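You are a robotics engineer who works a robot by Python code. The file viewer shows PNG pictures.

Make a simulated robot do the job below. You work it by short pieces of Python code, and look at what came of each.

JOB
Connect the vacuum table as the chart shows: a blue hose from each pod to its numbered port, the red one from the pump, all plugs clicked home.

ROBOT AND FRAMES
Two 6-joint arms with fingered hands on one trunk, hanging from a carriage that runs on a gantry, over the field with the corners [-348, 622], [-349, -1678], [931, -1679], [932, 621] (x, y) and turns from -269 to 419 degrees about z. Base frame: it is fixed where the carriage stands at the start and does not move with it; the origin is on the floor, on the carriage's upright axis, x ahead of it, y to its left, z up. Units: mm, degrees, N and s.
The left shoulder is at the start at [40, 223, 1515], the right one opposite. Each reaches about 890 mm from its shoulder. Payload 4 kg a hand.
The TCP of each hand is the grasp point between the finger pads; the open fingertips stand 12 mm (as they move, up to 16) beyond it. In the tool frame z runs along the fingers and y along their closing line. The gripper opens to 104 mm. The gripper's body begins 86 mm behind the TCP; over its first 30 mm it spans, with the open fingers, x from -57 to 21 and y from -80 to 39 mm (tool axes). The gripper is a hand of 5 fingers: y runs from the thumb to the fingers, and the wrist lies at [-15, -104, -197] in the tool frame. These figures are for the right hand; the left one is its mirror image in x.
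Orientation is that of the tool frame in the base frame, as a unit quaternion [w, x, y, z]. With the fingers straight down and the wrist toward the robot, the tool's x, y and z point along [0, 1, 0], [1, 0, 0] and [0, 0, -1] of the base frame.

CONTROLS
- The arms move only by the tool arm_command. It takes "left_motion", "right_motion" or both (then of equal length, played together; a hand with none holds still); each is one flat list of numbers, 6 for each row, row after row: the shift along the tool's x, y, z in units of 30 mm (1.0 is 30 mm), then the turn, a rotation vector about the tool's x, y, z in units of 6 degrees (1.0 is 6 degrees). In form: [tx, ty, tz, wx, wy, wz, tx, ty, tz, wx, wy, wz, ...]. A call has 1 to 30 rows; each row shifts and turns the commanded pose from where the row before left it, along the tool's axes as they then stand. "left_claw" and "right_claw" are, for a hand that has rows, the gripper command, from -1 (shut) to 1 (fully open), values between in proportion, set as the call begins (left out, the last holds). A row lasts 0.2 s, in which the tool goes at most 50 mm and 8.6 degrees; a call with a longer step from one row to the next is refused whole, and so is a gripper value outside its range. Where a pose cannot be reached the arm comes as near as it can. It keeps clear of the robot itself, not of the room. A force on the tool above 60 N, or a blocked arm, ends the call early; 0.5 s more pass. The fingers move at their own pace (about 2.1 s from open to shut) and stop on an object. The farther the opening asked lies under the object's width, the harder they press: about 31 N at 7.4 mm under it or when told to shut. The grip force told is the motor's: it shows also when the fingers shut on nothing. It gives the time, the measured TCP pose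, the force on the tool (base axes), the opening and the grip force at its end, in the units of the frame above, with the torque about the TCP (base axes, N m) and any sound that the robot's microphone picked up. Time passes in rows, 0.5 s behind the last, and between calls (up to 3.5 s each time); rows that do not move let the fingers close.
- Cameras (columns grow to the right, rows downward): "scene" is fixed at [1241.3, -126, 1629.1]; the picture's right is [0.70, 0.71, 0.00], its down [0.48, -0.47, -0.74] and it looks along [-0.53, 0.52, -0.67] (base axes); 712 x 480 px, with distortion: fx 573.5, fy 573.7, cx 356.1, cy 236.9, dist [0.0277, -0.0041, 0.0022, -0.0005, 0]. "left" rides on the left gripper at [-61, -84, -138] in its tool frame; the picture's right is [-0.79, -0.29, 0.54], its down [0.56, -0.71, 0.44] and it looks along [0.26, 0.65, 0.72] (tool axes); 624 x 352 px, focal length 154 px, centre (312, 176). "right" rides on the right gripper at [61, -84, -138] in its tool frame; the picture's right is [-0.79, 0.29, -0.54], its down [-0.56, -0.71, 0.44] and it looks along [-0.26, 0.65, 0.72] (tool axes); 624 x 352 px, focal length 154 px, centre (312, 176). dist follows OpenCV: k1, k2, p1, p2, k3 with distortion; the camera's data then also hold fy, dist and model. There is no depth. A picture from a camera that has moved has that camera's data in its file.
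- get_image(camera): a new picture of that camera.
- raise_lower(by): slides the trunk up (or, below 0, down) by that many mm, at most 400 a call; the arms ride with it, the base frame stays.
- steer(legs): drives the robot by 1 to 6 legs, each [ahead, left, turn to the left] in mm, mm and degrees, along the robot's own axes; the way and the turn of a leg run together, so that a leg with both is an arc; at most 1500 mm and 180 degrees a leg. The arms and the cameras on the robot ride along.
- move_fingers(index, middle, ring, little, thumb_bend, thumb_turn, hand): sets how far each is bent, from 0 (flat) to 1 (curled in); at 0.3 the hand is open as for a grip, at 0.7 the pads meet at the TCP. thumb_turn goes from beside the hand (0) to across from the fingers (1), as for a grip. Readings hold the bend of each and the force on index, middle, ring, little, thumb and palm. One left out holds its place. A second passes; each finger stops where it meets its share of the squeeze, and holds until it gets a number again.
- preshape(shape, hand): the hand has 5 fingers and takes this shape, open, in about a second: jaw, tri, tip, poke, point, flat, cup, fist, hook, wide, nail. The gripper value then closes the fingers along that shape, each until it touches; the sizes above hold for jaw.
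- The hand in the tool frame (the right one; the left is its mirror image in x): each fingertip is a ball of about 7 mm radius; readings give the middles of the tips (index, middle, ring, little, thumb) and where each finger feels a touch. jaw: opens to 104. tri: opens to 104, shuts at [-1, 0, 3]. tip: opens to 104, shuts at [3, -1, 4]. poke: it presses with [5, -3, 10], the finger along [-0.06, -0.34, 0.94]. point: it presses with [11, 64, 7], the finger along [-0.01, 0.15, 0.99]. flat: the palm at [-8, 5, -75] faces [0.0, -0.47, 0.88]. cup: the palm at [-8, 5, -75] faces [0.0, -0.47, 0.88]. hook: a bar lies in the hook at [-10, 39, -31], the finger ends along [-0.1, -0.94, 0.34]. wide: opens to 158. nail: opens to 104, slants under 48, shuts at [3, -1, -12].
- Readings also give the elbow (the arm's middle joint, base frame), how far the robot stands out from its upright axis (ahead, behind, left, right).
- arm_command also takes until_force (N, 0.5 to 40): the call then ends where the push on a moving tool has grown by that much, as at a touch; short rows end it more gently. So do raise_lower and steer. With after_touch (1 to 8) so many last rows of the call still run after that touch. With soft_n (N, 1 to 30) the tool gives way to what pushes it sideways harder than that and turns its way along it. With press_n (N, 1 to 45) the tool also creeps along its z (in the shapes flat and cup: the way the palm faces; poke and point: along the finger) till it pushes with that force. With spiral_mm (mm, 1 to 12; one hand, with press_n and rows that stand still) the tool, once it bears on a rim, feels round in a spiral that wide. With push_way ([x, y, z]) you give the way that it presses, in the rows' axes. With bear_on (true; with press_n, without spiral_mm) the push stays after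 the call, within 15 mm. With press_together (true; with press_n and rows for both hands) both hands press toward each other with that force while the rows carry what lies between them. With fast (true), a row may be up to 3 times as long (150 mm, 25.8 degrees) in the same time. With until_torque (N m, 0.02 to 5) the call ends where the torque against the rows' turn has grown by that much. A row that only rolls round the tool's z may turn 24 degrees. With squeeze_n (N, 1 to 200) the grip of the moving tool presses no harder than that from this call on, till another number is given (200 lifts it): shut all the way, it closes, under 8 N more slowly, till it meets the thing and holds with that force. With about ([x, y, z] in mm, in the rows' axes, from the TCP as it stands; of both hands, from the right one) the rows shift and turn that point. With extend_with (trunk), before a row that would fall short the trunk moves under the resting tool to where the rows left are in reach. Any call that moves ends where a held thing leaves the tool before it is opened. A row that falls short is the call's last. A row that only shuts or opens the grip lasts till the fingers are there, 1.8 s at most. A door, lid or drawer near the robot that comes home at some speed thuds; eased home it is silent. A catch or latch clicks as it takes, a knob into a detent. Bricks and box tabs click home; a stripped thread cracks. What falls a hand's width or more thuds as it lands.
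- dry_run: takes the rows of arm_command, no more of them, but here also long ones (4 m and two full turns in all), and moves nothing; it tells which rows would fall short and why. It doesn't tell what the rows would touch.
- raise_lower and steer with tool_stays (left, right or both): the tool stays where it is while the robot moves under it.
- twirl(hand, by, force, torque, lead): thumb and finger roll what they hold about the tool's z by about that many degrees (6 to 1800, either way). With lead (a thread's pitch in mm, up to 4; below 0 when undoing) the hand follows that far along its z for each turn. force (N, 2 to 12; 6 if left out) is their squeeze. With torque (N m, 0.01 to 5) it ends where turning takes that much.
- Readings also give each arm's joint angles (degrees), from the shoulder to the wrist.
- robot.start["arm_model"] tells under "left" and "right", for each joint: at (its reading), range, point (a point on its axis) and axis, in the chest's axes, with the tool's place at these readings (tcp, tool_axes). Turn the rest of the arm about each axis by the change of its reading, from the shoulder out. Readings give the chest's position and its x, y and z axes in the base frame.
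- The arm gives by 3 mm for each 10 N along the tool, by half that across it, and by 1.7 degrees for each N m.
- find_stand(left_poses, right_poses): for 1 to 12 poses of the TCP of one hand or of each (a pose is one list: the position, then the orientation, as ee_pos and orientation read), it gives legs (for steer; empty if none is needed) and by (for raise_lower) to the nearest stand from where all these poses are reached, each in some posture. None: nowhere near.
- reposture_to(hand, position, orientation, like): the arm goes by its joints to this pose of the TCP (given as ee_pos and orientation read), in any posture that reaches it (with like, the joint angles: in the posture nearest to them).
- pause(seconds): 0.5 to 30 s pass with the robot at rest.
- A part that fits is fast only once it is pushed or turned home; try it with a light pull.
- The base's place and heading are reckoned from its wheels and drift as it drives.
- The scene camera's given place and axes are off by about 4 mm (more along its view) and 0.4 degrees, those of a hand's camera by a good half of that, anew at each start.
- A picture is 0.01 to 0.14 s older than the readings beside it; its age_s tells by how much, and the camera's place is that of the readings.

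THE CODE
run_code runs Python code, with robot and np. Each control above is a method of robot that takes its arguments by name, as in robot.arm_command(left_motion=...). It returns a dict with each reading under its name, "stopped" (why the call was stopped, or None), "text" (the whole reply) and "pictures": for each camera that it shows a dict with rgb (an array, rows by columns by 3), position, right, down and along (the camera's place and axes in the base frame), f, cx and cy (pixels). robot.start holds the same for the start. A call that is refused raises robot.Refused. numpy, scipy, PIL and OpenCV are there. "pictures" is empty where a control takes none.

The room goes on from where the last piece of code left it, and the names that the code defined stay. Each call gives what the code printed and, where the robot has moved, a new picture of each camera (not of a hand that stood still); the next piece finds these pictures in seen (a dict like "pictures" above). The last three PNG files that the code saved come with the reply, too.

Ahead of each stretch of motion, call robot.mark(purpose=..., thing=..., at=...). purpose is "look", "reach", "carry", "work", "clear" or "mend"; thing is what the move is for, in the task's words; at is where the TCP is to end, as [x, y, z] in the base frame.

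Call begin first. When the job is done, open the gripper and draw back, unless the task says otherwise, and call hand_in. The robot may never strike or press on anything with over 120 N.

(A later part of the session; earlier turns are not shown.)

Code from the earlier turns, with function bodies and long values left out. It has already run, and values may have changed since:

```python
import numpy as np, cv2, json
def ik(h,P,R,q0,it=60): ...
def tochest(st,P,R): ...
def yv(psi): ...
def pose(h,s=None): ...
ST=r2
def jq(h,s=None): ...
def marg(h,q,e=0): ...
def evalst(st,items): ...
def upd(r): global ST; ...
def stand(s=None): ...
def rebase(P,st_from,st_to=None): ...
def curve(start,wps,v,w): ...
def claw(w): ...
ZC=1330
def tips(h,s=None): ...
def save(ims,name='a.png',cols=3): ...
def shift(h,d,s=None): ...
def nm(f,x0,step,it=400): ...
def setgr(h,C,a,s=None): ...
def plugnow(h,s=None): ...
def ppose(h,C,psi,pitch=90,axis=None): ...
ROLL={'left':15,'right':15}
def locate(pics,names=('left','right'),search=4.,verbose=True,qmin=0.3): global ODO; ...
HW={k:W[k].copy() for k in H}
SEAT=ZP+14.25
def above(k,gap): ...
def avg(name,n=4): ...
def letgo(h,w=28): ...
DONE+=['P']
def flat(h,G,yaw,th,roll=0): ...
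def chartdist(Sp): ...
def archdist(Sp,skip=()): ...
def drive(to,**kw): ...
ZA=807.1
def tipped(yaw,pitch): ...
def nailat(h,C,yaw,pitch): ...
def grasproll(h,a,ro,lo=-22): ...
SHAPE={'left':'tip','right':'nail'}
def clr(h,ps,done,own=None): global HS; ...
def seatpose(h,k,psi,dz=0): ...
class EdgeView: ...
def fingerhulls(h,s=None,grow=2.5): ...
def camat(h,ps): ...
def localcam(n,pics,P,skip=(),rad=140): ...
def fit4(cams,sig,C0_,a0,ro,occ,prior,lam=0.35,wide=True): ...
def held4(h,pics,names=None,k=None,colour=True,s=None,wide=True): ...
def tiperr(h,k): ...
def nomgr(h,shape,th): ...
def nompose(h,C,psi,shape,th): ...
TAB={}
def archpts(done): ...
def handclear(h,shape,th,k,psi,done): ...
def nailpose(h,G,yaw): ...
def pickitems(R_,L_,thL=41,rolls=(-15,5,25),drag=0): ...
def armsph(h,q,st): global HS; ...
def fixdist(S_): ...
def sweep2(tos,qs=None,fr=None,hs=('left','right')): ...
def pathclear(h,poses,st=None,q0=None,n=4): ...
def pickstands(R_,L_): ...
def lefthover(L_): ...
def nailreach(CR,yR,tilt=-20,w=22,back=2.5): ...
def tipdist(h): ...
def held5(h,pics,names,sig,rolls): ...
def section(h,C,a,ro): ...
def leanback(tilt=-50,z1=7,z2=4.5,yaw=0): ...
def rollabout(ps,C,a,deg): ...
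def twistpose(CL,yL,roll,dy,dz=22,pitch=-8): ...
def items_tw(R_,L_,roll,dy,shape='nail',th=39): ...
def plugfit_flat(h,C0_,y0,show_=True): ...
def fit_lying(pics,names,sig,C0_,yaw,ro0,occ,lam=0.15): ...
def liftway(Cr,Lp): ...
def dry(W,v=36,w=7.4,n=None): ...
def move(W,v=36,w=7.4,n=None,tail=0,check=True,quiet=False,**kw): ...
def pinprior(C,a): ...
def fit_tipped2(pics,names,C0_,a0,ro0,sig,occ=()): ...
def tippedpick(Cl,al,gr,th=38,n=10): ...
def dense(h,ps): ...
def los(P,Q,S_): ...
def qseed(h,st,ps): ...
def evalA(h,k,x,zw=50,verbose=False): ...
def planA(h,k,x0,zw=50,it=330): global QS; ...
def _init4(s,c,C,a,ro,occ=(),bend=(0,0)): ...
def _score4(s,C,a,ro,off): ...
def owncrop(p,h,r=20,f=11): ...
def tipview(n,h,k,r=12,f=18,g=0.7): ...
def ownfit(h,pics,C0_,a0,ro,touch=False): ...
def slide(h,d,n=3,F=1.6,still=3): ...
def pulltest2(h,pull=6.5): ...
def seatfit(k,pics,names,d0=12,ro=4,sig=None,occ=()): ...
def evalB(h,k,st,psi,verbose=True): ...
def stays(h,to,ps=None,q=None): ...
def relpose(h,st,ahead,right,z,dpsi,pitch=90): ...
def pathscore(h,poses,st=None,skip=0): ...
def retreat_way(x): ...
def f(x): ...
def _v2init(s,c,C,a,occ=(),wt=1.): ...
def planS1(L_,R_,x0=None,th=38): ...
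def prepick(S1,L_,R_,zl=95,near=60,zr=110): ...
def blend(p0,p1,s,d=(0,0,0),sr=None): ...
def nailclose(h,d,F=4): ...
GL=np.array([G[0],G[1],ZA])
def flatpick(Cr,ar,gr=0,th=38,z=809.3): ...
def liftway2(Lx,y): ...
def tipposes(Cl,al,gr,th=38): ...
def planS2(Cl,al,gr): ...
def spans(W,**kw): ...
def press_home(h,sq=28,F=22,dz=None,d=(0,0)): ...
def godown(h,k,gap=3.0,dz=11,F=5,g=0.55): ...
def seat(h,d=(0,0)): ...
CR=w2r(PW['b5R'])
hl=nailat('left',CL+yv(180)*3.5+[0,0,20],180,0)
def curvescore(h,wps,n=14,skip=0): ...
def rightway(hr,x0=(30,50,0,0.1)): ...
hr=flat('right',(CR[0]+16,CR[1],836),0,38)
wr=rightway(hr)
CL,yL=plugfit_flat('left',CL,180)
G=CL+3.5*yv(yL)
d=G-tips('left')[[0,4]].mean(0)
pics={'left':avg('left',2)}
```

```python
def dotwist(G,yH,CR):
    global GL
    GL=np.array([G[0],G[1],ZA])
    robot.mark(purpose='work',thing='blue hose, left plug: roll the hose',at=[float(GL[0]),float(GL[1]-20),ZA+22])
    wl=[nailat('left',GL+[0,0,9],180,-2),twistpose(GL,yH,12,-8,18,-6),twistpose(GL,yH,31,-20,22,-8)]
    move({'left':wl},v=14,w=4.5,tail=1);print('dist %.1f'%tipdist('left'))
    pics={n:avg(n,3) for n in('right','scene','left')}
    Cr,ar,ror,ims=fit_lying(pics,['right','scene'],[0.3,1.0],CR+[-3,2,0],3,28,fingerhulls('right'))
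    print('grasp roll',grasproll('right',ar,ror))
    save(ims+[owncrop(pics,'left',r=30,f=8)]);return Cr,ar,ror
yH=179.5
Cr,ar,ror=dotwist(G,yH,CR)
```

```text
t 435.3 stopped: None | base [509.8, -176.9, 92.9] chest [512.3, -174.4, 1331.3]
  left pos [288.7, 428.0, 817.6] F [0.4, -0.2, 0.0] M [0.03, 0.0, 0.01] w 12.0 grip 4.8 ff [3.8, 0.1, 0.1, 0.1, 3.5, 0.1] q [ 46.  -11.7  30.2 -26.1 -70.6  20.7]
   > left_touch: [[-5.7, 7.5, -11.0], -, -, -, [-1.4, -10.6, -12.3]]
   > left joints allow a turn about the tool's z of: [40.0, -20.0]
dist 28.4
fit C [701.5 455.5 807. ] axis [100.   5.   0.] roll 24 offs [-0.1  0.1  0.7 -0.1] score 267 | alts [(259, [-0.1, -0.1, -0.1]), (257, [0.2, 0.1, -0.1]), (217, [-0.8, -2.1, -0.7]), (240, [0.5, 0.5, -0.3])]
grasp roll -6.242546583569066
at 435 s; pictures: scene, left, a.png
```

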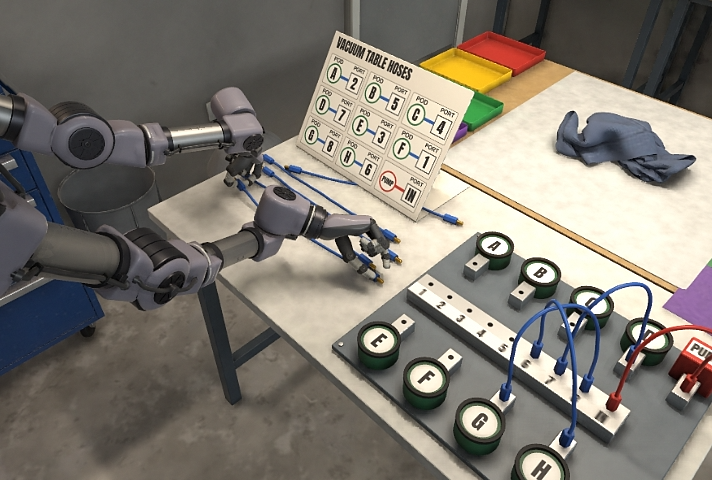

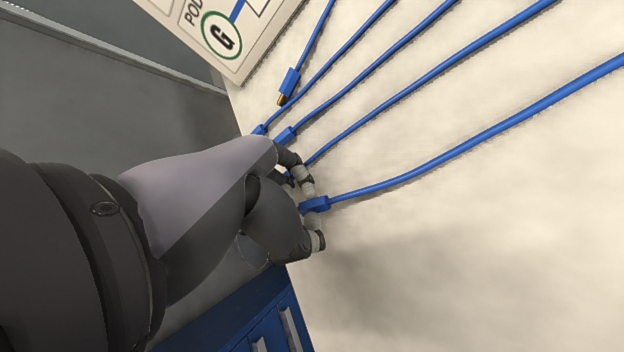

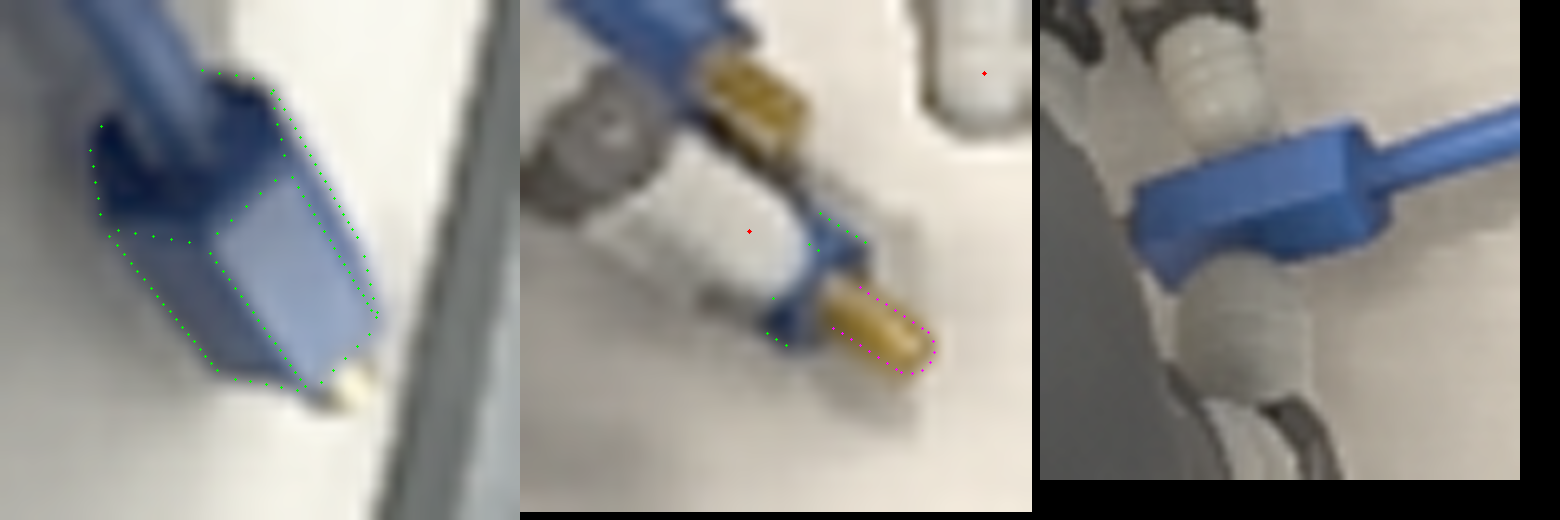

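```python
flatpick(Cr,ar,z=809.6)
pics={n:avg(n,2) for n in('right','scene')};ROLL['right']=ror
C,a,ims=held4('right',pics,['right','scene']);save(ims)
```

```text
path right margin 0.7 arches [308, 314, 320, 326, 331, 333, 334, 335, 336] fixed [15, 11, 8, 4, 0, -2, -5, -8, -11] chart 144
err [ 0.7 -1.1 -2.2] [[697.3, 476.4, 812.7], [697.0, 437.3, 811.8]] 25.0 [0.0, -0.2, 0.2]
t 438.7 stopped: None | base [509.8, -176.9, 92.9] chest [512.4, -174.6, 1331.2]
  right pos [697.2, 455.3, 813.7] F [-0.1, 0.5, -0.2] M [0.03, 0.0, 0.0] w 10.0 grip 15.9 ff [14.4, 0.0, 0.1, 0.0, 14.3, 0.0] q [ 33.7 -15.2  21.2 -96.4 -59.4  59.5]
   > left_touch: [[-5.2, 6.5, -10.7], -, -, -, [-2.0, -9.5, -11.7]]
   > right_touch: [[5.2, 8.3, 3.7], -, -, -, [-0.9, -5.6, 1.2]]
   > right joints allow a turn about the tool's z of: [0.0, -80.0]
right tips [ 5.3 11.8  3.9] [ -3. -11.   2.] bend [0.67, 0.96, 0.98, 0.99, 0.67, 1.0] ff [14.4, 0.0, 0.1, 0.0, 14.3, 0.0] w 10.0 grip 15.9 ['right_touch: [[5.2, 8.3, 3.7], -, -, -, [-0.9, -5.6, 1.2]]']
span 15.4 idx n [-0.4 -3.5 -0.4] thumb n [-1.4  5.7 -0.2] pts [697.7 464.6 808.8] [698.2 449.7 812.7]
[ 0.   0.1 -0.8] dist 24.3
C [701.7 456.3 811.5] axis [97. 22. -5.] roll 35 bend [4.1 1.9] offs [-0.  -0.  -0.5  0.6] score 146
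fit C [702.6 456.4 810.1] axis [98. 18. -1.] roll 38 offs [ 0.1 -0.1  0.   0.3] score 209 | alts [(209, [-0.3, 0.0, -0.3]), (200, [-0.4, 0.9, -0.8]), (186, [-0.2, 0.6, -0.4]), (197, [0.0, 0.0, -0.6])]
  tool C [-0.3  0.9  6.5] axis [-56.  26.  79.] back 3.7 off [-0.   0.3  1. ] tilt 89.5
at 439 s; pictures: scene, right, a.png
```

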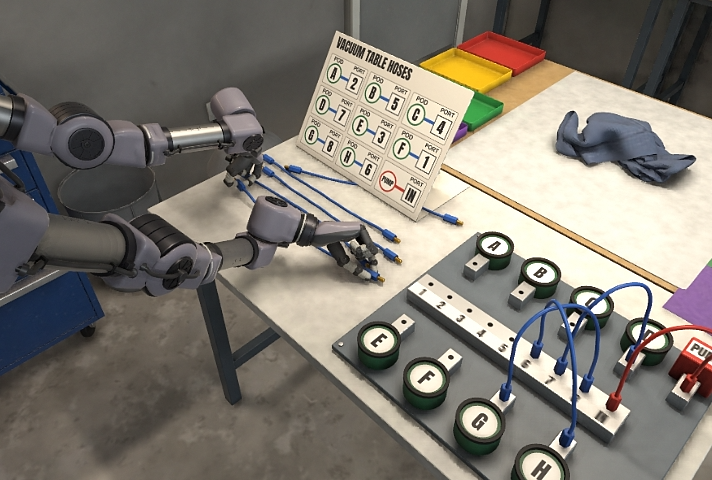

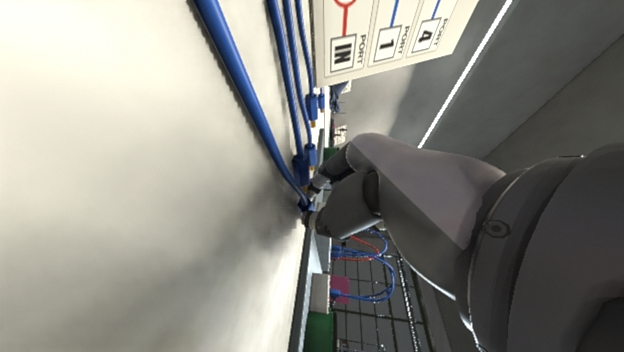

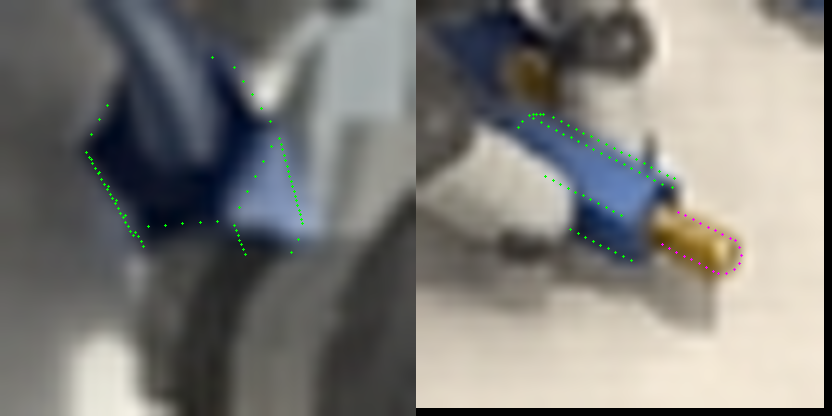

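```python
setgr('right',C,a)
def setdown():
    robot.mark(purpose='clear',thing='blue hose, left plug',at=[float(x) for x in lefthover(CL)[0]])
    move({'left':[twistpose(GL,yH,16,-14,14,-5),twistpose(GL,yH,4,-12,3.5,-1)]},v=14,w=5.5);letgo('left',22)
def bestlift(Lx,y):
    best=[]
    for dy in(4,10,16):
     for ps in(88,92,96):
      for ps2 in(94,98):
        w=[shift('right',[0,0,8]),ppose('right',(Lx+402,y+dy,838),ps,25),ppose('right',(Lx+385,y+dy,884),ps2,52),ppose('right',(Lx+350,y,922),97,70)]
        m=curvescore('right',w,16)[0];best.append((min(m,1.2)-0.03*dy-0.02*abs(ps-96),m,dy,ps,ps2,w))
    b=max(best,key=lambda b:b[0]);print(b[1:5]);return b[5]
setdown();wr=bestlift(CL[0],C[1]-4)
pics={n:avg(n,1) for n in('left',)};save([owncrop(pics,'left',r=30,f=8)])
```

```text
t 440.7 stopped: None | base [509.8, -177.0, 92.9] chest [512.3, -174.5, 1331.3]
  left pos [291.4, 442.6, 798.1] F [-0.3, 0.4, 0.1] M [0.01, 0.01, 0.04] w 11.9 grip 5.1 ff [3.6, 0.1, 0.1, 0.1, 3.7, 0.1] q [ 25.4 -11.2  58.6 -25.8 -50.5  24.8]
   > left_touch: [[-4.9, 6.4, -11.0], -, -, -, [-1.7, -9.7, -12.0]]
   > right_touch: [[4.8, 8.5, 4.7], -, -, -, [-0.2, -6.2, 1.6]]
   > left joints allow a turn about the tool's z of: [80.0, -60.0]
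open 21.3 442.1
(np.float64(0.7354457504800465), 16, 88, 98)
at 442 s; pictures: scene, left, a.png
```

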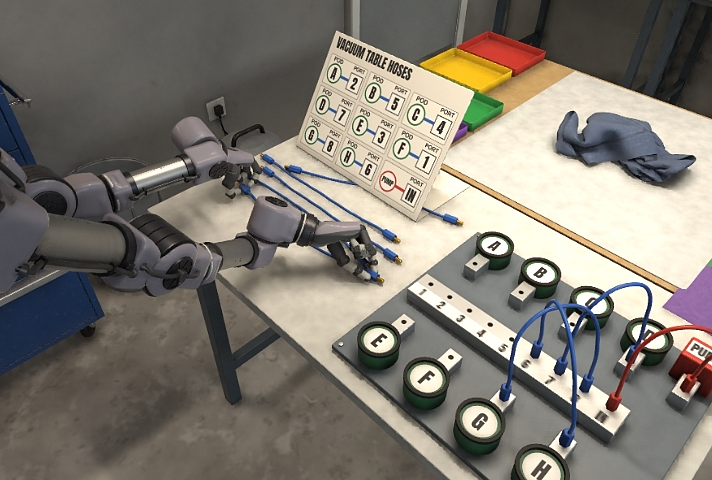

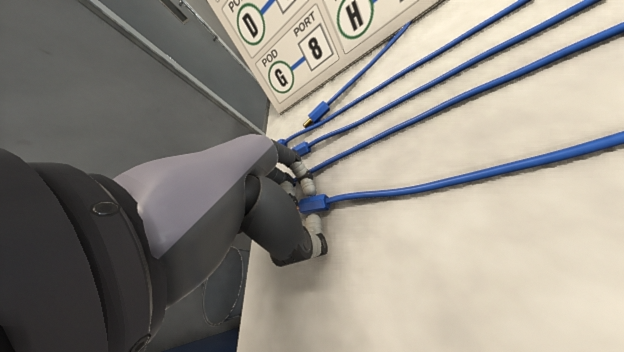

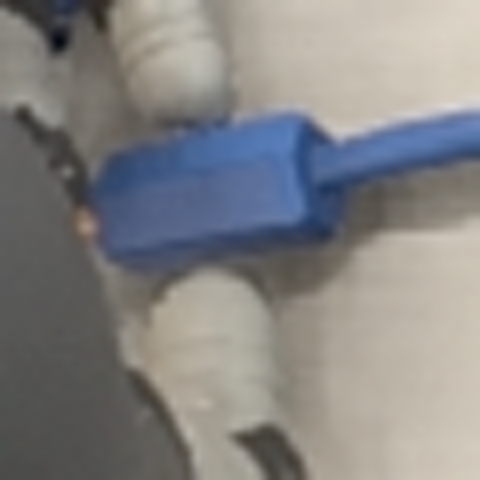

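```python
def dolift(wr):
    global pics
    lh=lefthover(CL);wl=[shift('left',[0,0,30]),lh]
    pathclear('left',[pose('left')]+wl)
    robot.mark(purpose='carry',thing='blue hose, right plug: lift it',at=[float(x) for x in wr[-1][0]])
    move({'right':wr,'left':wl},v=26,w=6,right_claw=-1,squeeze_n=18);print('dist %.1f'%tipdist('right'))
    upd(robot.preshape(shape='tip',hand='left'));SHAPE['left']='tip'
    pics={n:avg(n,2) for n in('left','right','scene')}
dolift(wr)
Cl,al,rol,ims=fit_tipped2(pics,['left','right'],CL+[11,-13,7],tipped(180,25),22,[0.3,0.6],fingerhulls('left'))
save(ims);gr=grasproll('left',al,rol);print(evalst(stand(),[('left',tipposes(Cl,al,gr),jq('left'))]))
```

```text
path left margin 2.7 arches [637, 638, 638, 638, 639, 646, 654, 662, 671] fixed [-13, -5, 1, 9, 16, 35, 54, 73, 92] chart 154
t 445.4 stopped: None | base [509.8, -176.9, 92.9] chest [512.2, -174.6, 1331.2]
  right pos [650.8, 451.2, 926.9] F [-0.6, -0.3, 0.5] M [0.0, 0.01, -0.01] w 9.3 grip 17.7 ff [18.3, 0.0, 0.0, 0.0, 18.3, 0.0] q [ 34.2  -6.9  76.4   4.6 -86.6  10.7]
  left pos [288.9, 474.6, 903.2] F [-0.1, -0.3, 0.6] M [-0.02, -0.05, -0.01] w 21.3 grip 0.1 ff [0.1, 0.0, 0.0, 0.0, 0.1, 0.0] q [ 31.6  -9.9  70.5 -13.7 -66.3  14.9]
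   > right_touch: [[5.9, 7.7, 4.2], -, -, -, [1.0, -6.4, 2.5]]
   > left joints allow a turn about the tool's z of: [80.0, -80.0]
   > right joints allow a turn about the tool's z of: [90.0, -70.0]
dist 23.8
C [307.8 440.8 814.9] axis [-90.  -6. -43.] roll 22 bend [ 0.3 -2.3] offs [ 0.  -0.1 -0.   0.6] score 549
fit C [307.1 440.7 813.9] axis [-92.  -6. -40.] roll 18 offs [-0.1  0.  -0.1  0.4] score 477 | alts [(464, [0.8, 0.2, 0.4]), (456, [0.5, -0.2, 0.0]), (414, [0.8, 0.2, 0.5]), (465, [0.0, -0.0, -0.1])]
pitch 23 yaw -176 grasp roll 12
(np.float64(-1.8980298861471674), [array([ 32.6, -18.7,  50.9, -48.1, -63.3,  19.3]), array([ 33.6, -18.1,  39.4, -57.7, -57.5,  28.1])])
at 449 s; pictures: scene, right, left, a.png
```

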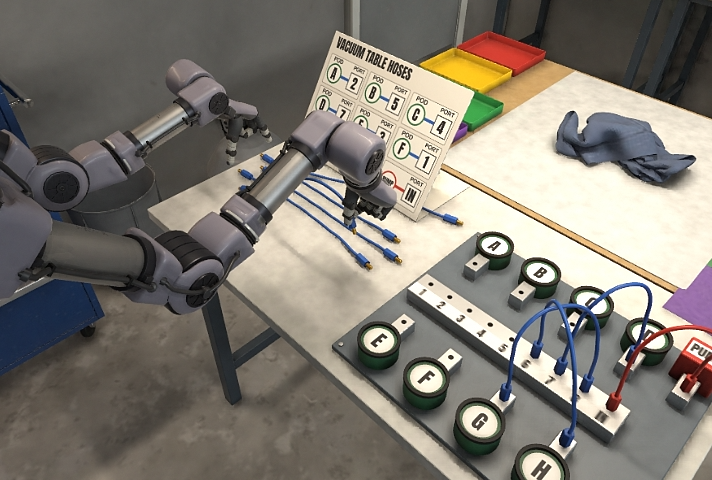

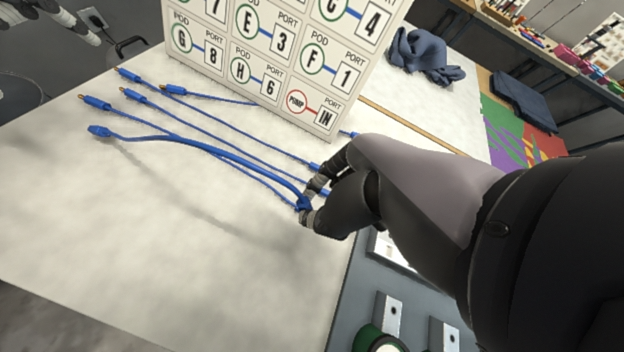

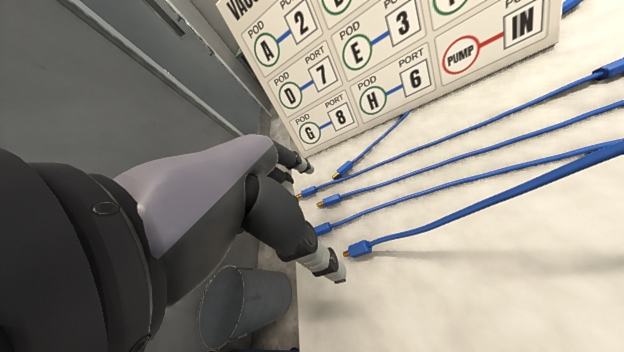

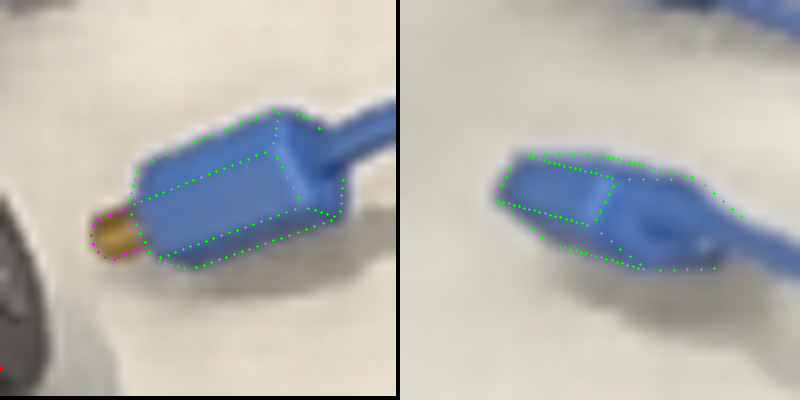

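```python
def sidestep():
    global Cl,al,rol,gr,pics
    S2=(Cl[0]+238,Cl[1]-650,93.0,ZC);print(evalst(S2,[('left',tipposes(Cl,al,gr),jq('left'))])[0]);stays('right',S2);sweep2(S2,hs=('left',))
    robot.mark(purpose='reach',thing='blue hose, left plug',at=[float(x) for x in tipposes(Cl,al,gr)[1][0]])
    drive(S2,tool_stays='right')
    pics={n:avg(n,2) for n in('left','right')}
    Cl,al,rol,ims=fit_tipped2(pics,['left','right'],Cl,al,rol,[0.3,0.6],fingerhulls('left'));save(ims)
    gr=grasproll('left',al,rol);print(evalst(stand(),[('left',tipposes(Cl,al,gr),jq('left'))]));pathclear('left',[pose('left')]+tipposes(Cl,al,gr))
Cl0,al0,gr0=Cl.copy(),al.copy(),gr
sidestep()
```

```text
6.28082418883581
 stays right margin 9.5 chart 191 arches 312
 sweep left chart 169 arches [672, 670, 668, 665, 663, 661, 659, 657, 655, 653] min 645 fixed 77
t 451.2 stopped: None | base [543.0, -209.8, 93.2] chest [543.9, -208.4, 1330.6]
   > right_touch: [[4.4, 8.1, 3.5], -, -, -, [1.0, -6.0, 3.4]]
[ 543.9 -208.4   93.1 1330.6]
C [306.6 441.1 815.3] axis [-89.  -8. -45.] roll 28 bend [-0.9 -0. ] offs [ 0.  -0.1 -0.4  0.5] score 401
fit C [306.4 440.9 815.2] axis [-90.  -7. -43.] roll 15 offs [ 0.  -0.1 -0.3  0.4] score 402 | alts [(397, [0.1, -0.0, 0.1]), (393, [0.1, 0.0, -0.2]), (349, [0.4, -0.0, -0.5]), (392, [-0.5, 0.3, -0.5])]
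pitch 25 yaw -175 grasp roll 15
(np.float64(6.657061232018705), [array([ 42.5, -14.1,  37.3, -40.7, -60.7,  19.5]), array([ 45.4, -13.9,  22. , -51.8, -52.9,  30.1])])
 path left margin 6.0 arches [647, 627, 607, 588, 571, 568, 564, 562, 561] fixed [77, 63, 49, 36, 23, 14, 6, -2, -10] chart 151
at 453 s; pictures: scene, left, a.png
```

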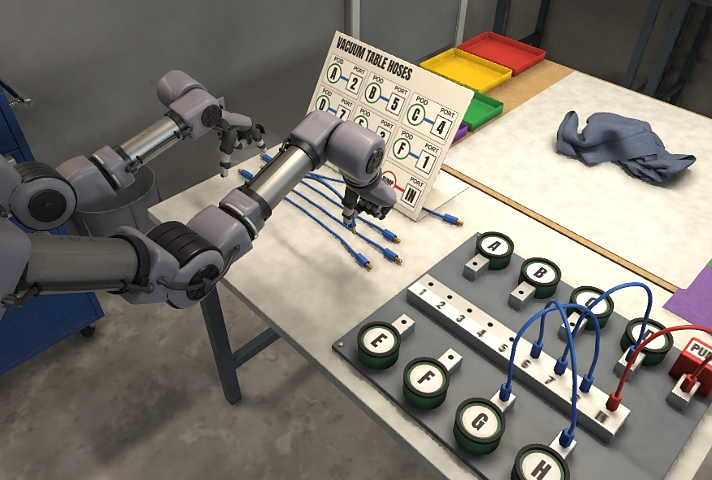

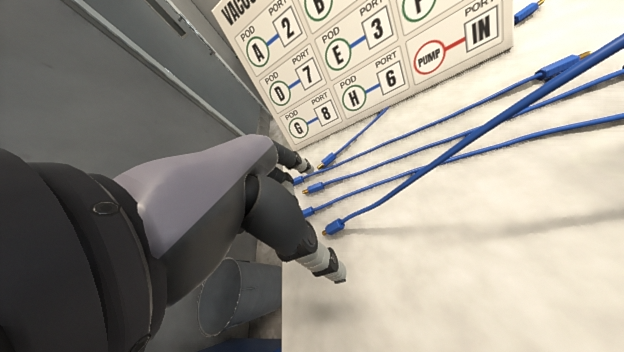

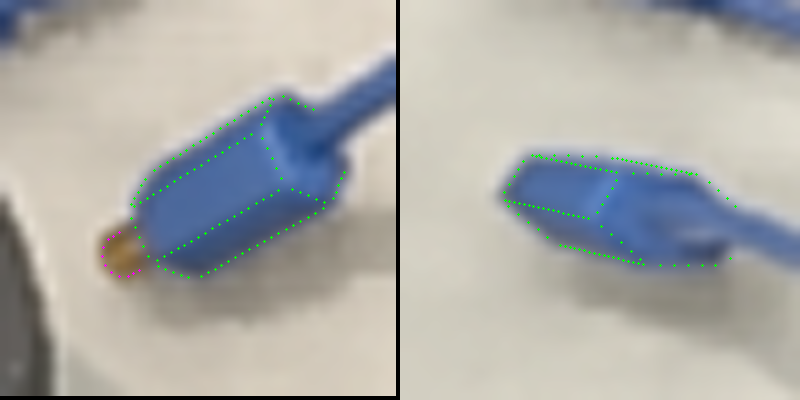

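```python
Cl=Cl-[0,0,0.5];gr=(gr+gr0)/2
tippedpick(Cl,al,gr);ROLL['left']=rol
print(np.round(TAB,0) if not isinstance(TAB,dict) else list(TAB.items())[:6])
```

```text
err [-2.1  1.9 -1.2] [[311.6, 457.9, 813.2], [314.0, 418.2, 821.6]] 25.9 [-0.5, -0.5, 0.1]
t 459.3 stopped: None | base [543.1, -209.9, 93.2] chest [544.1, -208.7, 1330.6]
  left pos [309.0, 442.5, 821.3] F [-0.5, 0.3, 0.8] M [0.0, -0.02, -0.02] w 10.9 grip 13.9 ff [12.3, 0.0, 0.0, 0.0, 12.2, 0.0] q [ 44.6 -13.7  22.8 -52.8 -52.4  31.5]
   > left_touch: [[-5.5, 5.6, 3.4], -, -, -, [0.4, -8.2, 2.3]]
   > right_touch: [[4.1, 8.2, 4.6], -, -, -, [0.5, -5.4, 2.4]]
   > left joints allow a turn about the tool's z of: [40.0, -10.0]
left tips [-6.6 10.2  4.5] [  2.5 -13.4   1.8] bend [0.68, 0.96, 0.99, 0.99, 0.65, 1.0] ff [12.3, 0.0, 0.0, 0.0, 12.2, 0.0] w 10.9 grip 13.9 ['left_touch: [[-5.5, 5.6, 3.4], -, -, -, [0.4, -8.2, 2.3]]']
span 15.0 idx n [ 0.3 -4.4  2. ] thumb n [ 0.7  5.2 -2. ] pts [311.3 447.9 815.1] [309.  434.  820.4]
[-0.1  0.3  0. ] dist 25.4
[((450, -80, 15), (-50, array([  4.2, -23. ,  97.2,   1.4, -78.4,  -5.7]))), ((450, -80, 30), (-50, array([ 11. , -23. ,  89.9,  10.4, -85.7, -13.2]))), ((450, -80, 45), (-50, array([ 18.4, -23. ,  80.6,  17. , -92.2, -21.6]))), ((450, -80, 60), (-50, array([ 26.3, -23. ,  69.2,  21.1, -97.4, -31. ]))), ((450, -80, 75), (-50, array([  35.2,  -23. ,   54.5,   23. , -100.4,  -41.6]))), ((450, -80, 90), (-50, array([ 47.4, -23. ,  32.3,  23.9, -98.7, -53.9])))]
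at 461 s; pictures: scene, left, a.png
```

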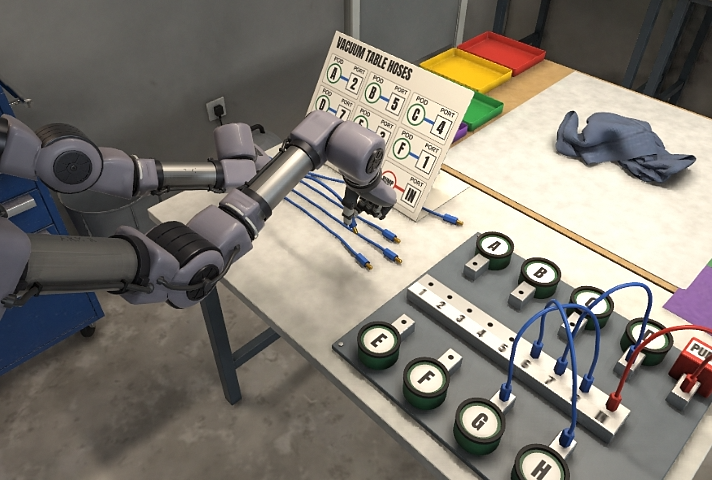

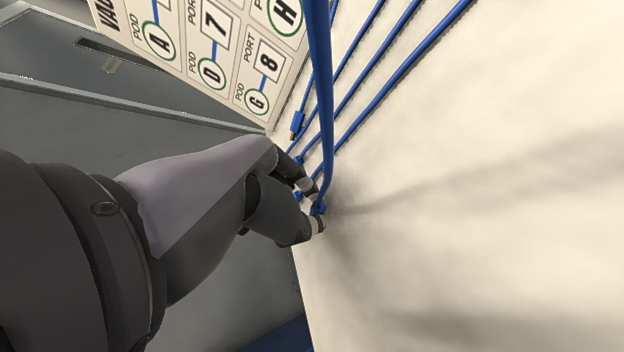

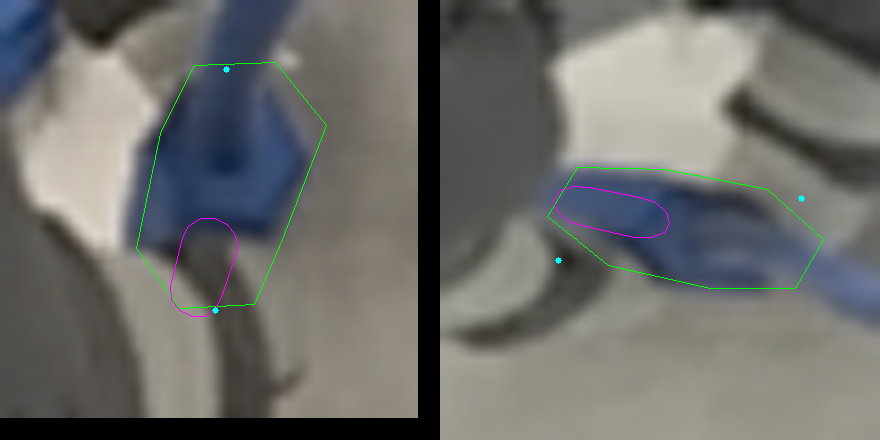

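```python
import time
def eval1(kl,kr,x,verbose=False):
    st=(x[0],x[1],x[2],ZC);out={};A={}
    for h,k,ps in(('left',kl,x[3]),('right',kr,x[4])):
        p0=seatpose(h,k,ps);p1=seatpose(h,k,ps,60);m,q=evalst(st,[(h,[p0,p1],QS[h])]);A[h]=armsph(h,q[0],st);A1=armsph(h,q[1],st)
        out[h]=(m,clr(h,p0,DONE,k),min(archdist(A[h]),archdist(A1)),chartdist(A[h]),q[0])
    gap=(np.linalg.norm(A['left'][:,None,:3]-A['right'][None,:,:3],axis=2)-A['left'][:,3:]-A['right'][None,:,3]).min()
    d=HW[kr]-HW[kl];tw=x[3]+x[4]-2*(np.degrees(np.arctan2(d[1],d[0]))+90);l,r=out['left'],out['right']
    if verbose: print(np.round(x),'L marg %.1f clr %.0f arch %.0f chart %.0f'%l[:4],'R marg %.1f clr %.0f arch %.0f chart %.0f'%r[:4],'gap %.0f twist %.0f'%(gap,tw),np.round(l[4]),np.round(r[4]))
    pen=max(0,x[0]-925)+max(0,x[1]-100)
    return -min(l[0],r[0],6)+0.7*max(0,5-l[1])+0.7*max(0,5-r[1])+0.3*max(0,15-l[2])+0.3*max(0,15-r[2])+0.2*max(0,50-min(l[3],r[3]))+0.2*max(0,35-gap)+0.2*pen+0.01*abs(tw)
def plan2(kl,kr,x0,it=220):
    global QS
    st=(x0[0],x0[1],x0[2],ZC);QS={'left':qseed('left',st,seatpose('left',kl,x0[3])),'right':qseed('right',st,seatpose('right',kr,x0[4]))}
    o=nm(lambda x:eval1(kl,kr,x),x0,[35,35,8,12,12],it);print('cost %.1f'%o.fun,end=' ');eval1(kl,kr,o.x,True);return o.x
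t0=time.time()
for x0 in([700,60,50,25,0],[650,90,40,20,-20],[750,30,65,30,0]):
    plan2('B','5',x0);print(time.time()-t0)
```

```text
cost 6.7 [576.  40.  69.  57. -26.] L marg -5.5 clr 8 arch 163 chart 133 R marg -5.5 clr 6 arch 12 chart 305 gap 63 twist -20 [ 43. -23.  38.  10. -49.  13.] [ 12. -16.  81. -46. -69. 119.]
17.765660762786865
cost 4.1 [492. 100.  59.  48. -27.] L marg -3.2 clr 9 arch 147 chart 131 R marg -3.2 clr 7 arch 13 chart 296 gap 69 twist -30 [ 49. -23.  27.  15. -44.  12.] [ 15. -14.  79. -40. -65. 110.]
29.89499068260193
cost 15.8 [649.  51.  70.  36.  20.] L marg -2.3 clr 10 arch 122 chart 131 R marg -2.2 clr -6 arch -4 chart 360 gap 95 twist 5 [ 55. -18.  19.  34. -57. -19.] [  3. -13.  99. -13. -64.  64.]
41.677972078323364
at 461 s; pictures: none, as the robot has not moved
```

```python
t0=time.time()
XA=[]
for x0 in([600,60,55,-28,790,590,40],[640,20,70,-30,780,560,60]):
    XA.append(planA('right','5',x0,zw=50,it=260));print(time.time()-t0)
```

```text
cost -3.8 [464.  22.  64. -27. 824. 619.  55.] marg 6.0 6.0 clear 7 arches 12 231 chart 87 fixedw 53 gap 119 view cam 11 scene -5 span 212 twist -80 camdist 338 [ 26.4  -8.1  62.3 -36.8 -63.4 117.5] [ 59.1 -16.5  20.1  26.3 -47.3   5.6]
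7.160478353500366
cost -2.2 [576.  -8.  80. -30. 778. 623.  58.] marg 4.6 4.6 clear 7 arches 14 273 chart 55 fixedw 56 gap 141 view cam 13 scene -4 span 253 twist -91 camdist 371 [ 15.1  -6.8  78.7 -40.9 -76.6 130.2] [ 61.5 -17.9  15.7  32.3 -52.6  -7. ]
18.586760997772217
at 461 s; pictures: none, as the robot has not moved
```

```python
def evalA2(h,k,x,zw=45):
    c=evalA(h,k,x,zw);return c+0.02*max(0,np.hypot(x[4]-HW[k][0],x[5]-HW[k][1])-165)
x0=np.array([480,30,63,-27,850,600,48.]);st=(*x0[:3],ZC);QS={'right':qseed('right',st,seatpose('right','5',x0[3])),'left':qseed('left',st,ppose('left',(x0[4],x0[5],SEAT+45),x0[6]))}
r=nm(lambda x:evalA2('right','5',x),x0,[25,25,5,8,25,25,10],330);xa=r.x;print(r.fun);evalA('right','5',xa,45,True)
for st2 in[(520,60,52),(560,56,50),(600,50,55),(600,20,60),(640,30,62),(560,20,58)]:
    for ps in(30,42): evalB('left','B',(*st2,ZC),ps)
```

```text
-4.443768124533863
[487. -43.  63. -35. 843. 588.  68.] marg 6.0 6.0 clear 7 arches 15 203 chart 124 fixedw 51 gap 45 view cam 9 scene -3 span 179 twist -84 camdist 305 [ 41.3 -12.8  34.3 -47.7 -61.3 139.2] [ 57.8 -16.5  20.   16.7 -39.4  21.6]
(520, 60, 52, 1330) 30 marg -5.7 clear 10 arches 136 chart 117 [ 60.3  -9.4  13.5  37.8 -53.1 -14.3]
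(520, 60, 52, 1330) 42 marg -1.5 clear 10 arches 132 chart 130 [ 56.2 -11.2  18.9  33.  -46.9  -3.5]
(560, 56, 50, 1330) 30 marg -146.4 clear 10 arches 135 chart 137 [ 68.7  -4.7   2.   48.2 -49.  -27.8]
(560, 56, 50, 1330) 42 marg 12.5 clear 10 arches 129 chart 131 [ 42.1  -7.3  45.8  31.  -59.4   1.4]
(600, 50, 55, 1330) 30 marg -146.5 clear 10 arches 125 chart 126 [ 57.7  -6.8  17.3  41.9 -59.6 -21.5]
(600, 50, 55, 1330) 42 marg 10.5 clear 10 arches 129 chart 131 [ 41.4  -8.9  47.   31.2 -62.3  -1.9]
(600, 20, 60, 1330) 30 marg -5.5 clear 10 arches 136 chart 121 [ 51.7  -9.9  31.5  33.5 -66.  -13.6]
(600, 20, 60, 1330) 42 marg -2.5 clear 10 arches 133 chart 130 [ 52.7 -11.   26.8  32.7 -55.6  -7.2]
(640, 30, 62, 1330) 30 marg -2.9 clear 10 arches 128 chart 123 [ 51.1  -9.7  31.5  35.8 -67.9 -17.6]
(640, 30, 62, 1330) 42 marg 10.3 clear 10 arches 129 chart 131 [ 48.9 -10.9  33.   34.2 -60.   -9.8]
(560, 20, 58, 1330) 30 marg -8.6 clear 10 arches 142 chart 118 [ 61.1 -10.   13.5  36.6 -56.1 -15.9]
(560, 20, 58, 1330) 42 marg -6.4 clear 10 arches 139 chart 128 [ 59.8 -11.3  13.5  34.6 -47.6  -7.3]
at 461 s; pictures: none, as the robot has not moved
```

```python
xa=np.array([476,-2,63.5,-30,833,603,61.]);evalA('right','5',xa,45,True)
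SA=(*xa[:3],ZC);psR=xa[3]
cl=rebase(ppose('left',(xa[4]-12,xa[5]-5,SEAT+58),xa[6]),SA);cr=rebase(ppose('right',(HW['5'][0]-22,HW['5'][1]-4,SEAT+62),psR),SA)
Cn=plugnow('left')[0];print(cl[0],cr[0],Cn,pose('right')[0])
wl=[shift('left',[2,0,12]),ppose('left',(Cn[0]+35,Cn[1]+8,860),93,52),ppose('left',(Cn[0]+125,Cn[1]+30,900),92,78),cl]
wr=[blend(pose('right'),cr,0.5,(10,-10,0),0.45),cr]
print(curvescore('left',wl),curvescore('right',wr))
ql=pathclear('left',[pose('left')]+wl);qr=pathclear('right',[pose('right')]+wr)
sweep2(SA,{'left':ql,'right':qr});spans({'left':wl,'right':wr})
```

```text
[476.  -2.  64. -30. 833. 603.  61.] marg 4.4 5.2 clear 7 arches 14 217 chart 104 fixedw 48 gap 86 view cam 10 scene -3 span 196 twist -82 camdist 320 [ 30.7 -10.5  54.3 -41.7 -63.4 125. ] [ 52.8 -17.3  30.2  18.9 -47.8  14.8]
[543.1 484.2 918. ] [734.4 461.8 922.2] [306.3 441.2 814.7] [648.7 452.1 927.4]
(np.float64(4.954563878632904), np.float64(476.15962018884744), np.float64(8.2013002283677), np.float64(156.967310296562), array([6.7, 6.3, 6.5, 7. , 7.6, 8.5, 9.2, 9.7, 9.9, 9.8, 8.9, 7.8, 6.6, 5. ])) (np.float64(1.3589333019188654), np.float64(244.84861573970136), np.float64(78.29746535077741), np.float64(192.63311910927052), array([10.8,  9.7,  8.7,  7.7,  6.9,  6.1,  5.1,  4.2,  3.4,  2.7,  2.1,  1.7,  1.5,  1.4]))
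 path left margin 5.0 arches [561, 560, 559, 558, 557, 567, 580, 595, 612, 616, 615, 613, 592, 563, 534, 505, 476] fixed [-10, -7, -4, -1, 1, 10, 19, 28, 37, 48, 58, 68, 79, 82, 86, 89, 92] chart 151
 path right margin 1.4 arches [314, 296, 283, 273, 265, 263, 260, 251, 244] fixed [97, 97, 97, 97, 96, 96, 90, 84, 78] chart 190
 sweep left chart 79 arches [476, 457, 438, 418, 399, 380, 360, 341, 321, 302] min 225 fixed 63
 sweep right chart 221 arches [244, 227, 209, 192, 175, 157, 140, 123, 106, 90] min 32 fixed 55
span,pitchL,pitchR,gap [(357, 25, 70, 176), (357, 32, 71, 196), (359, 42, 74, 219), (355, 52, 76, 229), (337, 62, 79, 230), (307, 72, 81, 224), (274, 80, 84, 212), (234, 85, 87, 173), (186, 90, 89, 121)]
at 461 s; pictures: none, as the robot has not moved
```

```python
wl=[shift('left',[3,0,12]),ppose('left',(Cn[0]+52,Cn[1]+8,860),93,50),ppose('left',(Cn[0]+150,Cn[1]+30,900),92,77),cl]
wr=[blend(pose('right'),cr,0.5,(-15,0,0),0.45),cr]
print(curvescore('left',wl)[:4],curvescore('right',wr)[:4]);spans({'left':wl,'right':wr})
robot.mark(purpose='carry',thing='blue hose to port 5 and pod B',at=[float(x) for x in ppose('right',above('5',9),psR)[0]])
move({'left':wl,'right':wr},v=30,w=6.5,left_claw=-1,right_claw=-1,squeeze_n=20);print('dist %.1f %.1f'%(tipdist('left'),tipdist('right')))
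pics={n:avg(n,3) for n in('left','right','scene')}
CLh,aLh,i1=held4('left',pics,['left','right','scene']);CRh,aRh,i2=held4('right',pics,['right','left','scene'])
save(i1+i2,cols=3)
```

```text
(np.float64(4.9545019414741915), np.float64(476.15837519815665), np.float64(7.527765077576987), np.float64(156.67466028871425)) (np.float64(0.8930359918984543), np.float64(244.84869529528783), np.float64(78.29702715061684), np.float64(190.1341594448471))
span,pitchL,pitchR,gap [(357, 25, 70, 176), (343, 31, 71, 179), (330, 40, 74, 190), (316, 50, 76, 187), (295, 59, 79, 182), (270, 68, 81, 178), (245, 77, 84, 176), (217, 83, 87, 152), (186, 90, 89, 121)]
t 464.9 stopped: None | base [543.1, -209.9, 93.2] chest [544.0, -208.7, 1330.6]
  left pos [540.6, 484.5, 918.6] F [-0.2, 0.2, -0.2] M [-0.01, 0.0, 0.0] w 9.7 grip 20.3 ff [18.9, 0.1, 0.1, 0.0, 18.9, 0.0] q [ 47.1 -17.3  43.   16.3 -55.3  16.8]
  right pos [732.8, 461.3, 924.2] F [1.0, -0.6, -0.7] M [0.01, 0.0, 0.01] w 9.4 grip 20.1 ff [20.1, 0.0, 0.0, 0.1, 20.0, 0.1] q [ 28.9 -14.4  68.3 -42.7 -73.3 117.3]
   > left_touch: [[-5.2, 6.1, 4.0], -, -, -, [-2.1, -7.8, 3.2]]
   > right_touch: [[5.9, 7.6, 3.8], -, -, -, [0.8, -6.3, 2.9]]
   > left joints allow a turn about the tool's z of: [30.0, -40.0]
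   > right joints allow a turn about the tool's z of: [70.0, -10.0]
dist 23.5 22.6
Traceback (most recent call last):
  File "code144", line 47, in held4
    if colour: C,a,ROLL[h],_=fit2(cams,sig,C,a,oc,prior,ROLL[h],((0,0),(8,0),(-8,0)))
                             ~~~~^^^^^^^^^^^^^^^^^^^^^^^^^^^^^^^^^^^^^^^^^^^^^^^^^^^^
  File "code133", line 37, in fit2
    C0_=np.array(C0_,float);n=len(cams);vs=[View2(dict(c),C0_,a0,oc,wt=(wts or [1]*n)[i]) for i,c in enumerate(cams)]
                                            ~~~~~^^^^^^^^^^^^^^^^^^^^^^^^^^^^^^^^^^^^^^^^
  File "code207", line 3, in _v2init
    View2._i0(s,c,C,a,occ,wt);im=s.im.astype('f');red=((im[...,0]-im[...,1]>22)&(im[...,1]-im[...,2]<14)).astype('uint8')
    ~~~~~~~~~^^^^^^^^^^^^^^^^
  File "code133", line 24, in __init__
    s.b=(np.where(b<0,b*(1-0.9*near),b)*win).astype('f');s.g=(np.where(g<0,g*(1-0.9*near),g*(1-0.6*near))*win).astype('f');s.im=im
                      ~^^~~~~~~~~~~~
ValueError: operands could not be broadcast together with shapes (876,1092) (1092,1092)
at 465 s; pictures: scene, right, left
```

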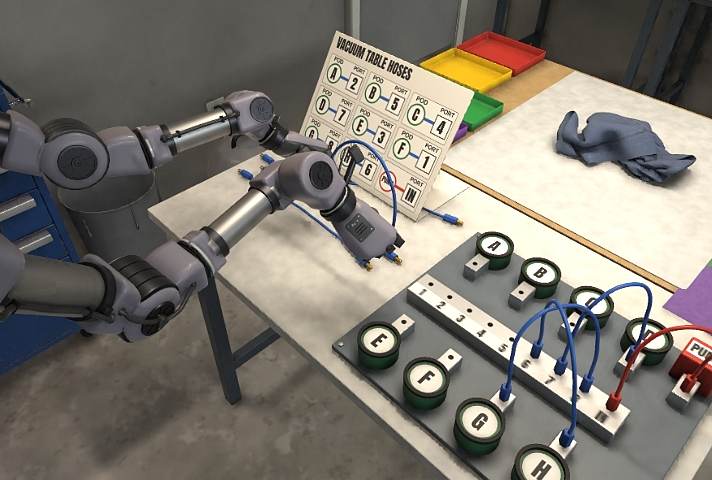

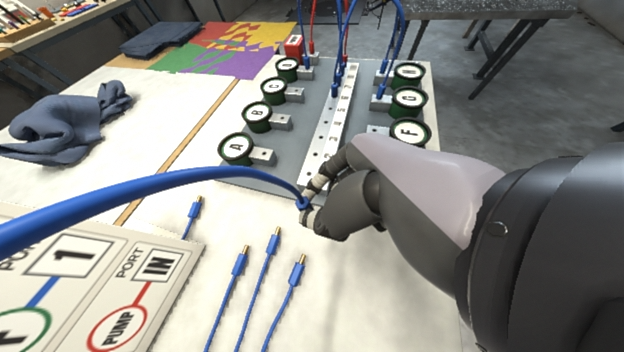

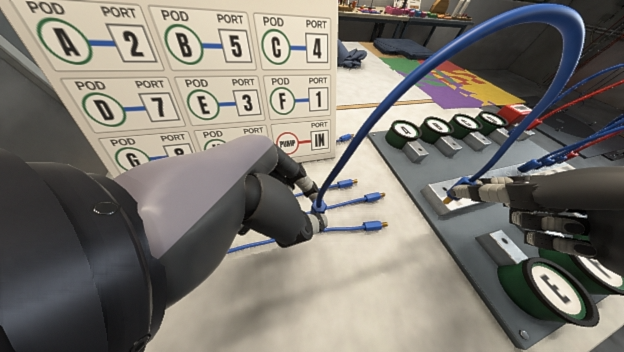

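```python
CRh,aRh,i2=held4('right',pics,['right','left'])
C2,a2,im2=ownfit('left',pics,*plugnow('left'),ROLL['left'])
save(i2+[im2],cols=3)
```

```text
C [733.3 466.4 920.2] axis [ -7. -17. -98.] roll 44 bend [ 1.8 -1.3] offs [-0.2  0.   0.7  0.9] score 252
fit C [732.4 466.3 921.1] axis [-13. -19. -97.] roll 47 offs [-0.   0.2  0.3  1.2] score 319 | alts [(311, [-0.2, -0.2, -0.4]), (318, [0.2, -0.2, -1.2]), (327, [0.1, -0.0, 0.0]), (277, [0.1, -0.3, -0.7])]
  tool C [2.2 0.4 5.4] axis [-72.  12.  68.] back 1.9 off [ 0.5 -1.8  0.3] tilt 13.6 
fit C [545.4 484.  913.4] axis [   3.    0. -100.] roll 13 offs [-0. -0.] score 91 | alts [(89, [-0.0, -0.2, -0.0]), (88, [-0.5, -0.7, -0.1])]
own: tool C [-0.7  0.2  7.1] axis [57. 14. 81.] tip [546.4 484.1 884.7]
at 465 s; pictures: a.png
```

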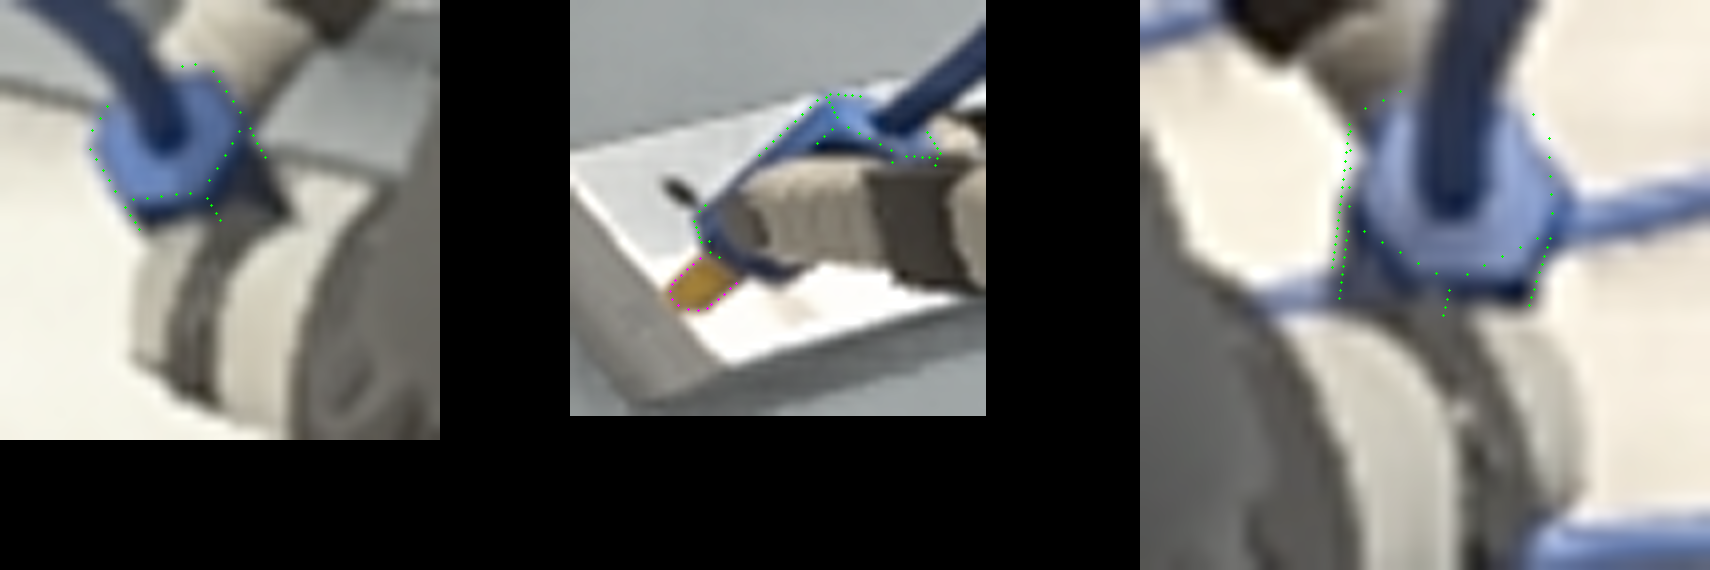

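```python
am=np.array([-9,-17,-98.]);am/=np.linalg.norm(am);setgr('right',CRh+[0.3,0,-0.5],am);setgr('left',C2,a2)
evalA('right','5',xa,45,True)
sweep2(SA)
drive(SA);print('dist %.1f %.1f'%(tipdist('left'),tipdist('right')),ST['left_contact_force'],ST['right_contact_force'])
pics={n:avg(n,2) for n in('left','right','scene')}
locate(pics,search=7);locate(pics)
print(plugnow('left'),plugnow('right'))
```

```text
[476.  -2.  64. -30. 833. 603.  61.] marg 1.0 4.7 clear 7 arches 16 217 chart 107 fixedw 48 gap 90 view cam 6 scene -8 span 196 twist -82 camdist 317 [ 26.2 -11.6  52.5 -57.7 -54.6 139.8] [ 53.5 -17.8  29.1  16.3 -48.   15.9]
 sweep left chart 77 arches [478, 459, 440, 421, 402, 382, 363, 343, 324, 304] min 227 fixed 61
 sweep right chart 221 arches [245, 228, 210, 193, 175, 158, 141, 124, 107, 90] min 32 fixed 57
t 467.0 stopped: None | base [474.6, -0.0, 63.2] chest [478.7, -1.2, 1331.8]
   > left_touch: [[-4.5, 5.7, 3.8], -, -, -, [-1.0, -8.4, 2.8]]
   > right_touch: [[4.7, 7.6, 4.1], -, -, -, [1.6, -5.7, 3.7]]
[ 478.7   -1.2   63.3 1331.8]
dist 24.5 22.6 [0.3, 0.5, 0.1] [-0.4, 0.3, 0.7]
ODO [0.14, -0.43, -0.04] l1(-0.0,-0.3) l2(0.1,-0.2) l3(0.1,-0.2) l4(0.3,-0.4) l5(0.6,-0.2) lB(0.6,0.4) lC(1.1,0.3) lF(-0.0,-1.0) r2(0.0,0.6) r3(0.1,0.6) r4(0.2,0.7) rB(0.1,0.9) rC(0.3,1.1) rE(-0.0,0.4)
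ODO [0.14, -0.46, -0.03] l1(-0.0,-0.3) l2(0.1,-0.2) l3(0.1,-0.2) l4(0.3,-0.4) l5(0.6,-0.2) lB(0.6,0.4) lC(1.1,0.3) lF(-0.0,-1.0) r2(0.0,0.6) r3(0.1,0.6) r4(0.2,0.7) rB(0.1,0.9) rC(0.3,1.1) rE(0.0,0.4)
(array([823.6, 600.7, 912.5]), array([ 0., -0., -1.])) (array([978.2, 492.2, 921.3]), array([-0.2, -0.1, -1. ]))
at 467 s; pictures: scene, right, left
```

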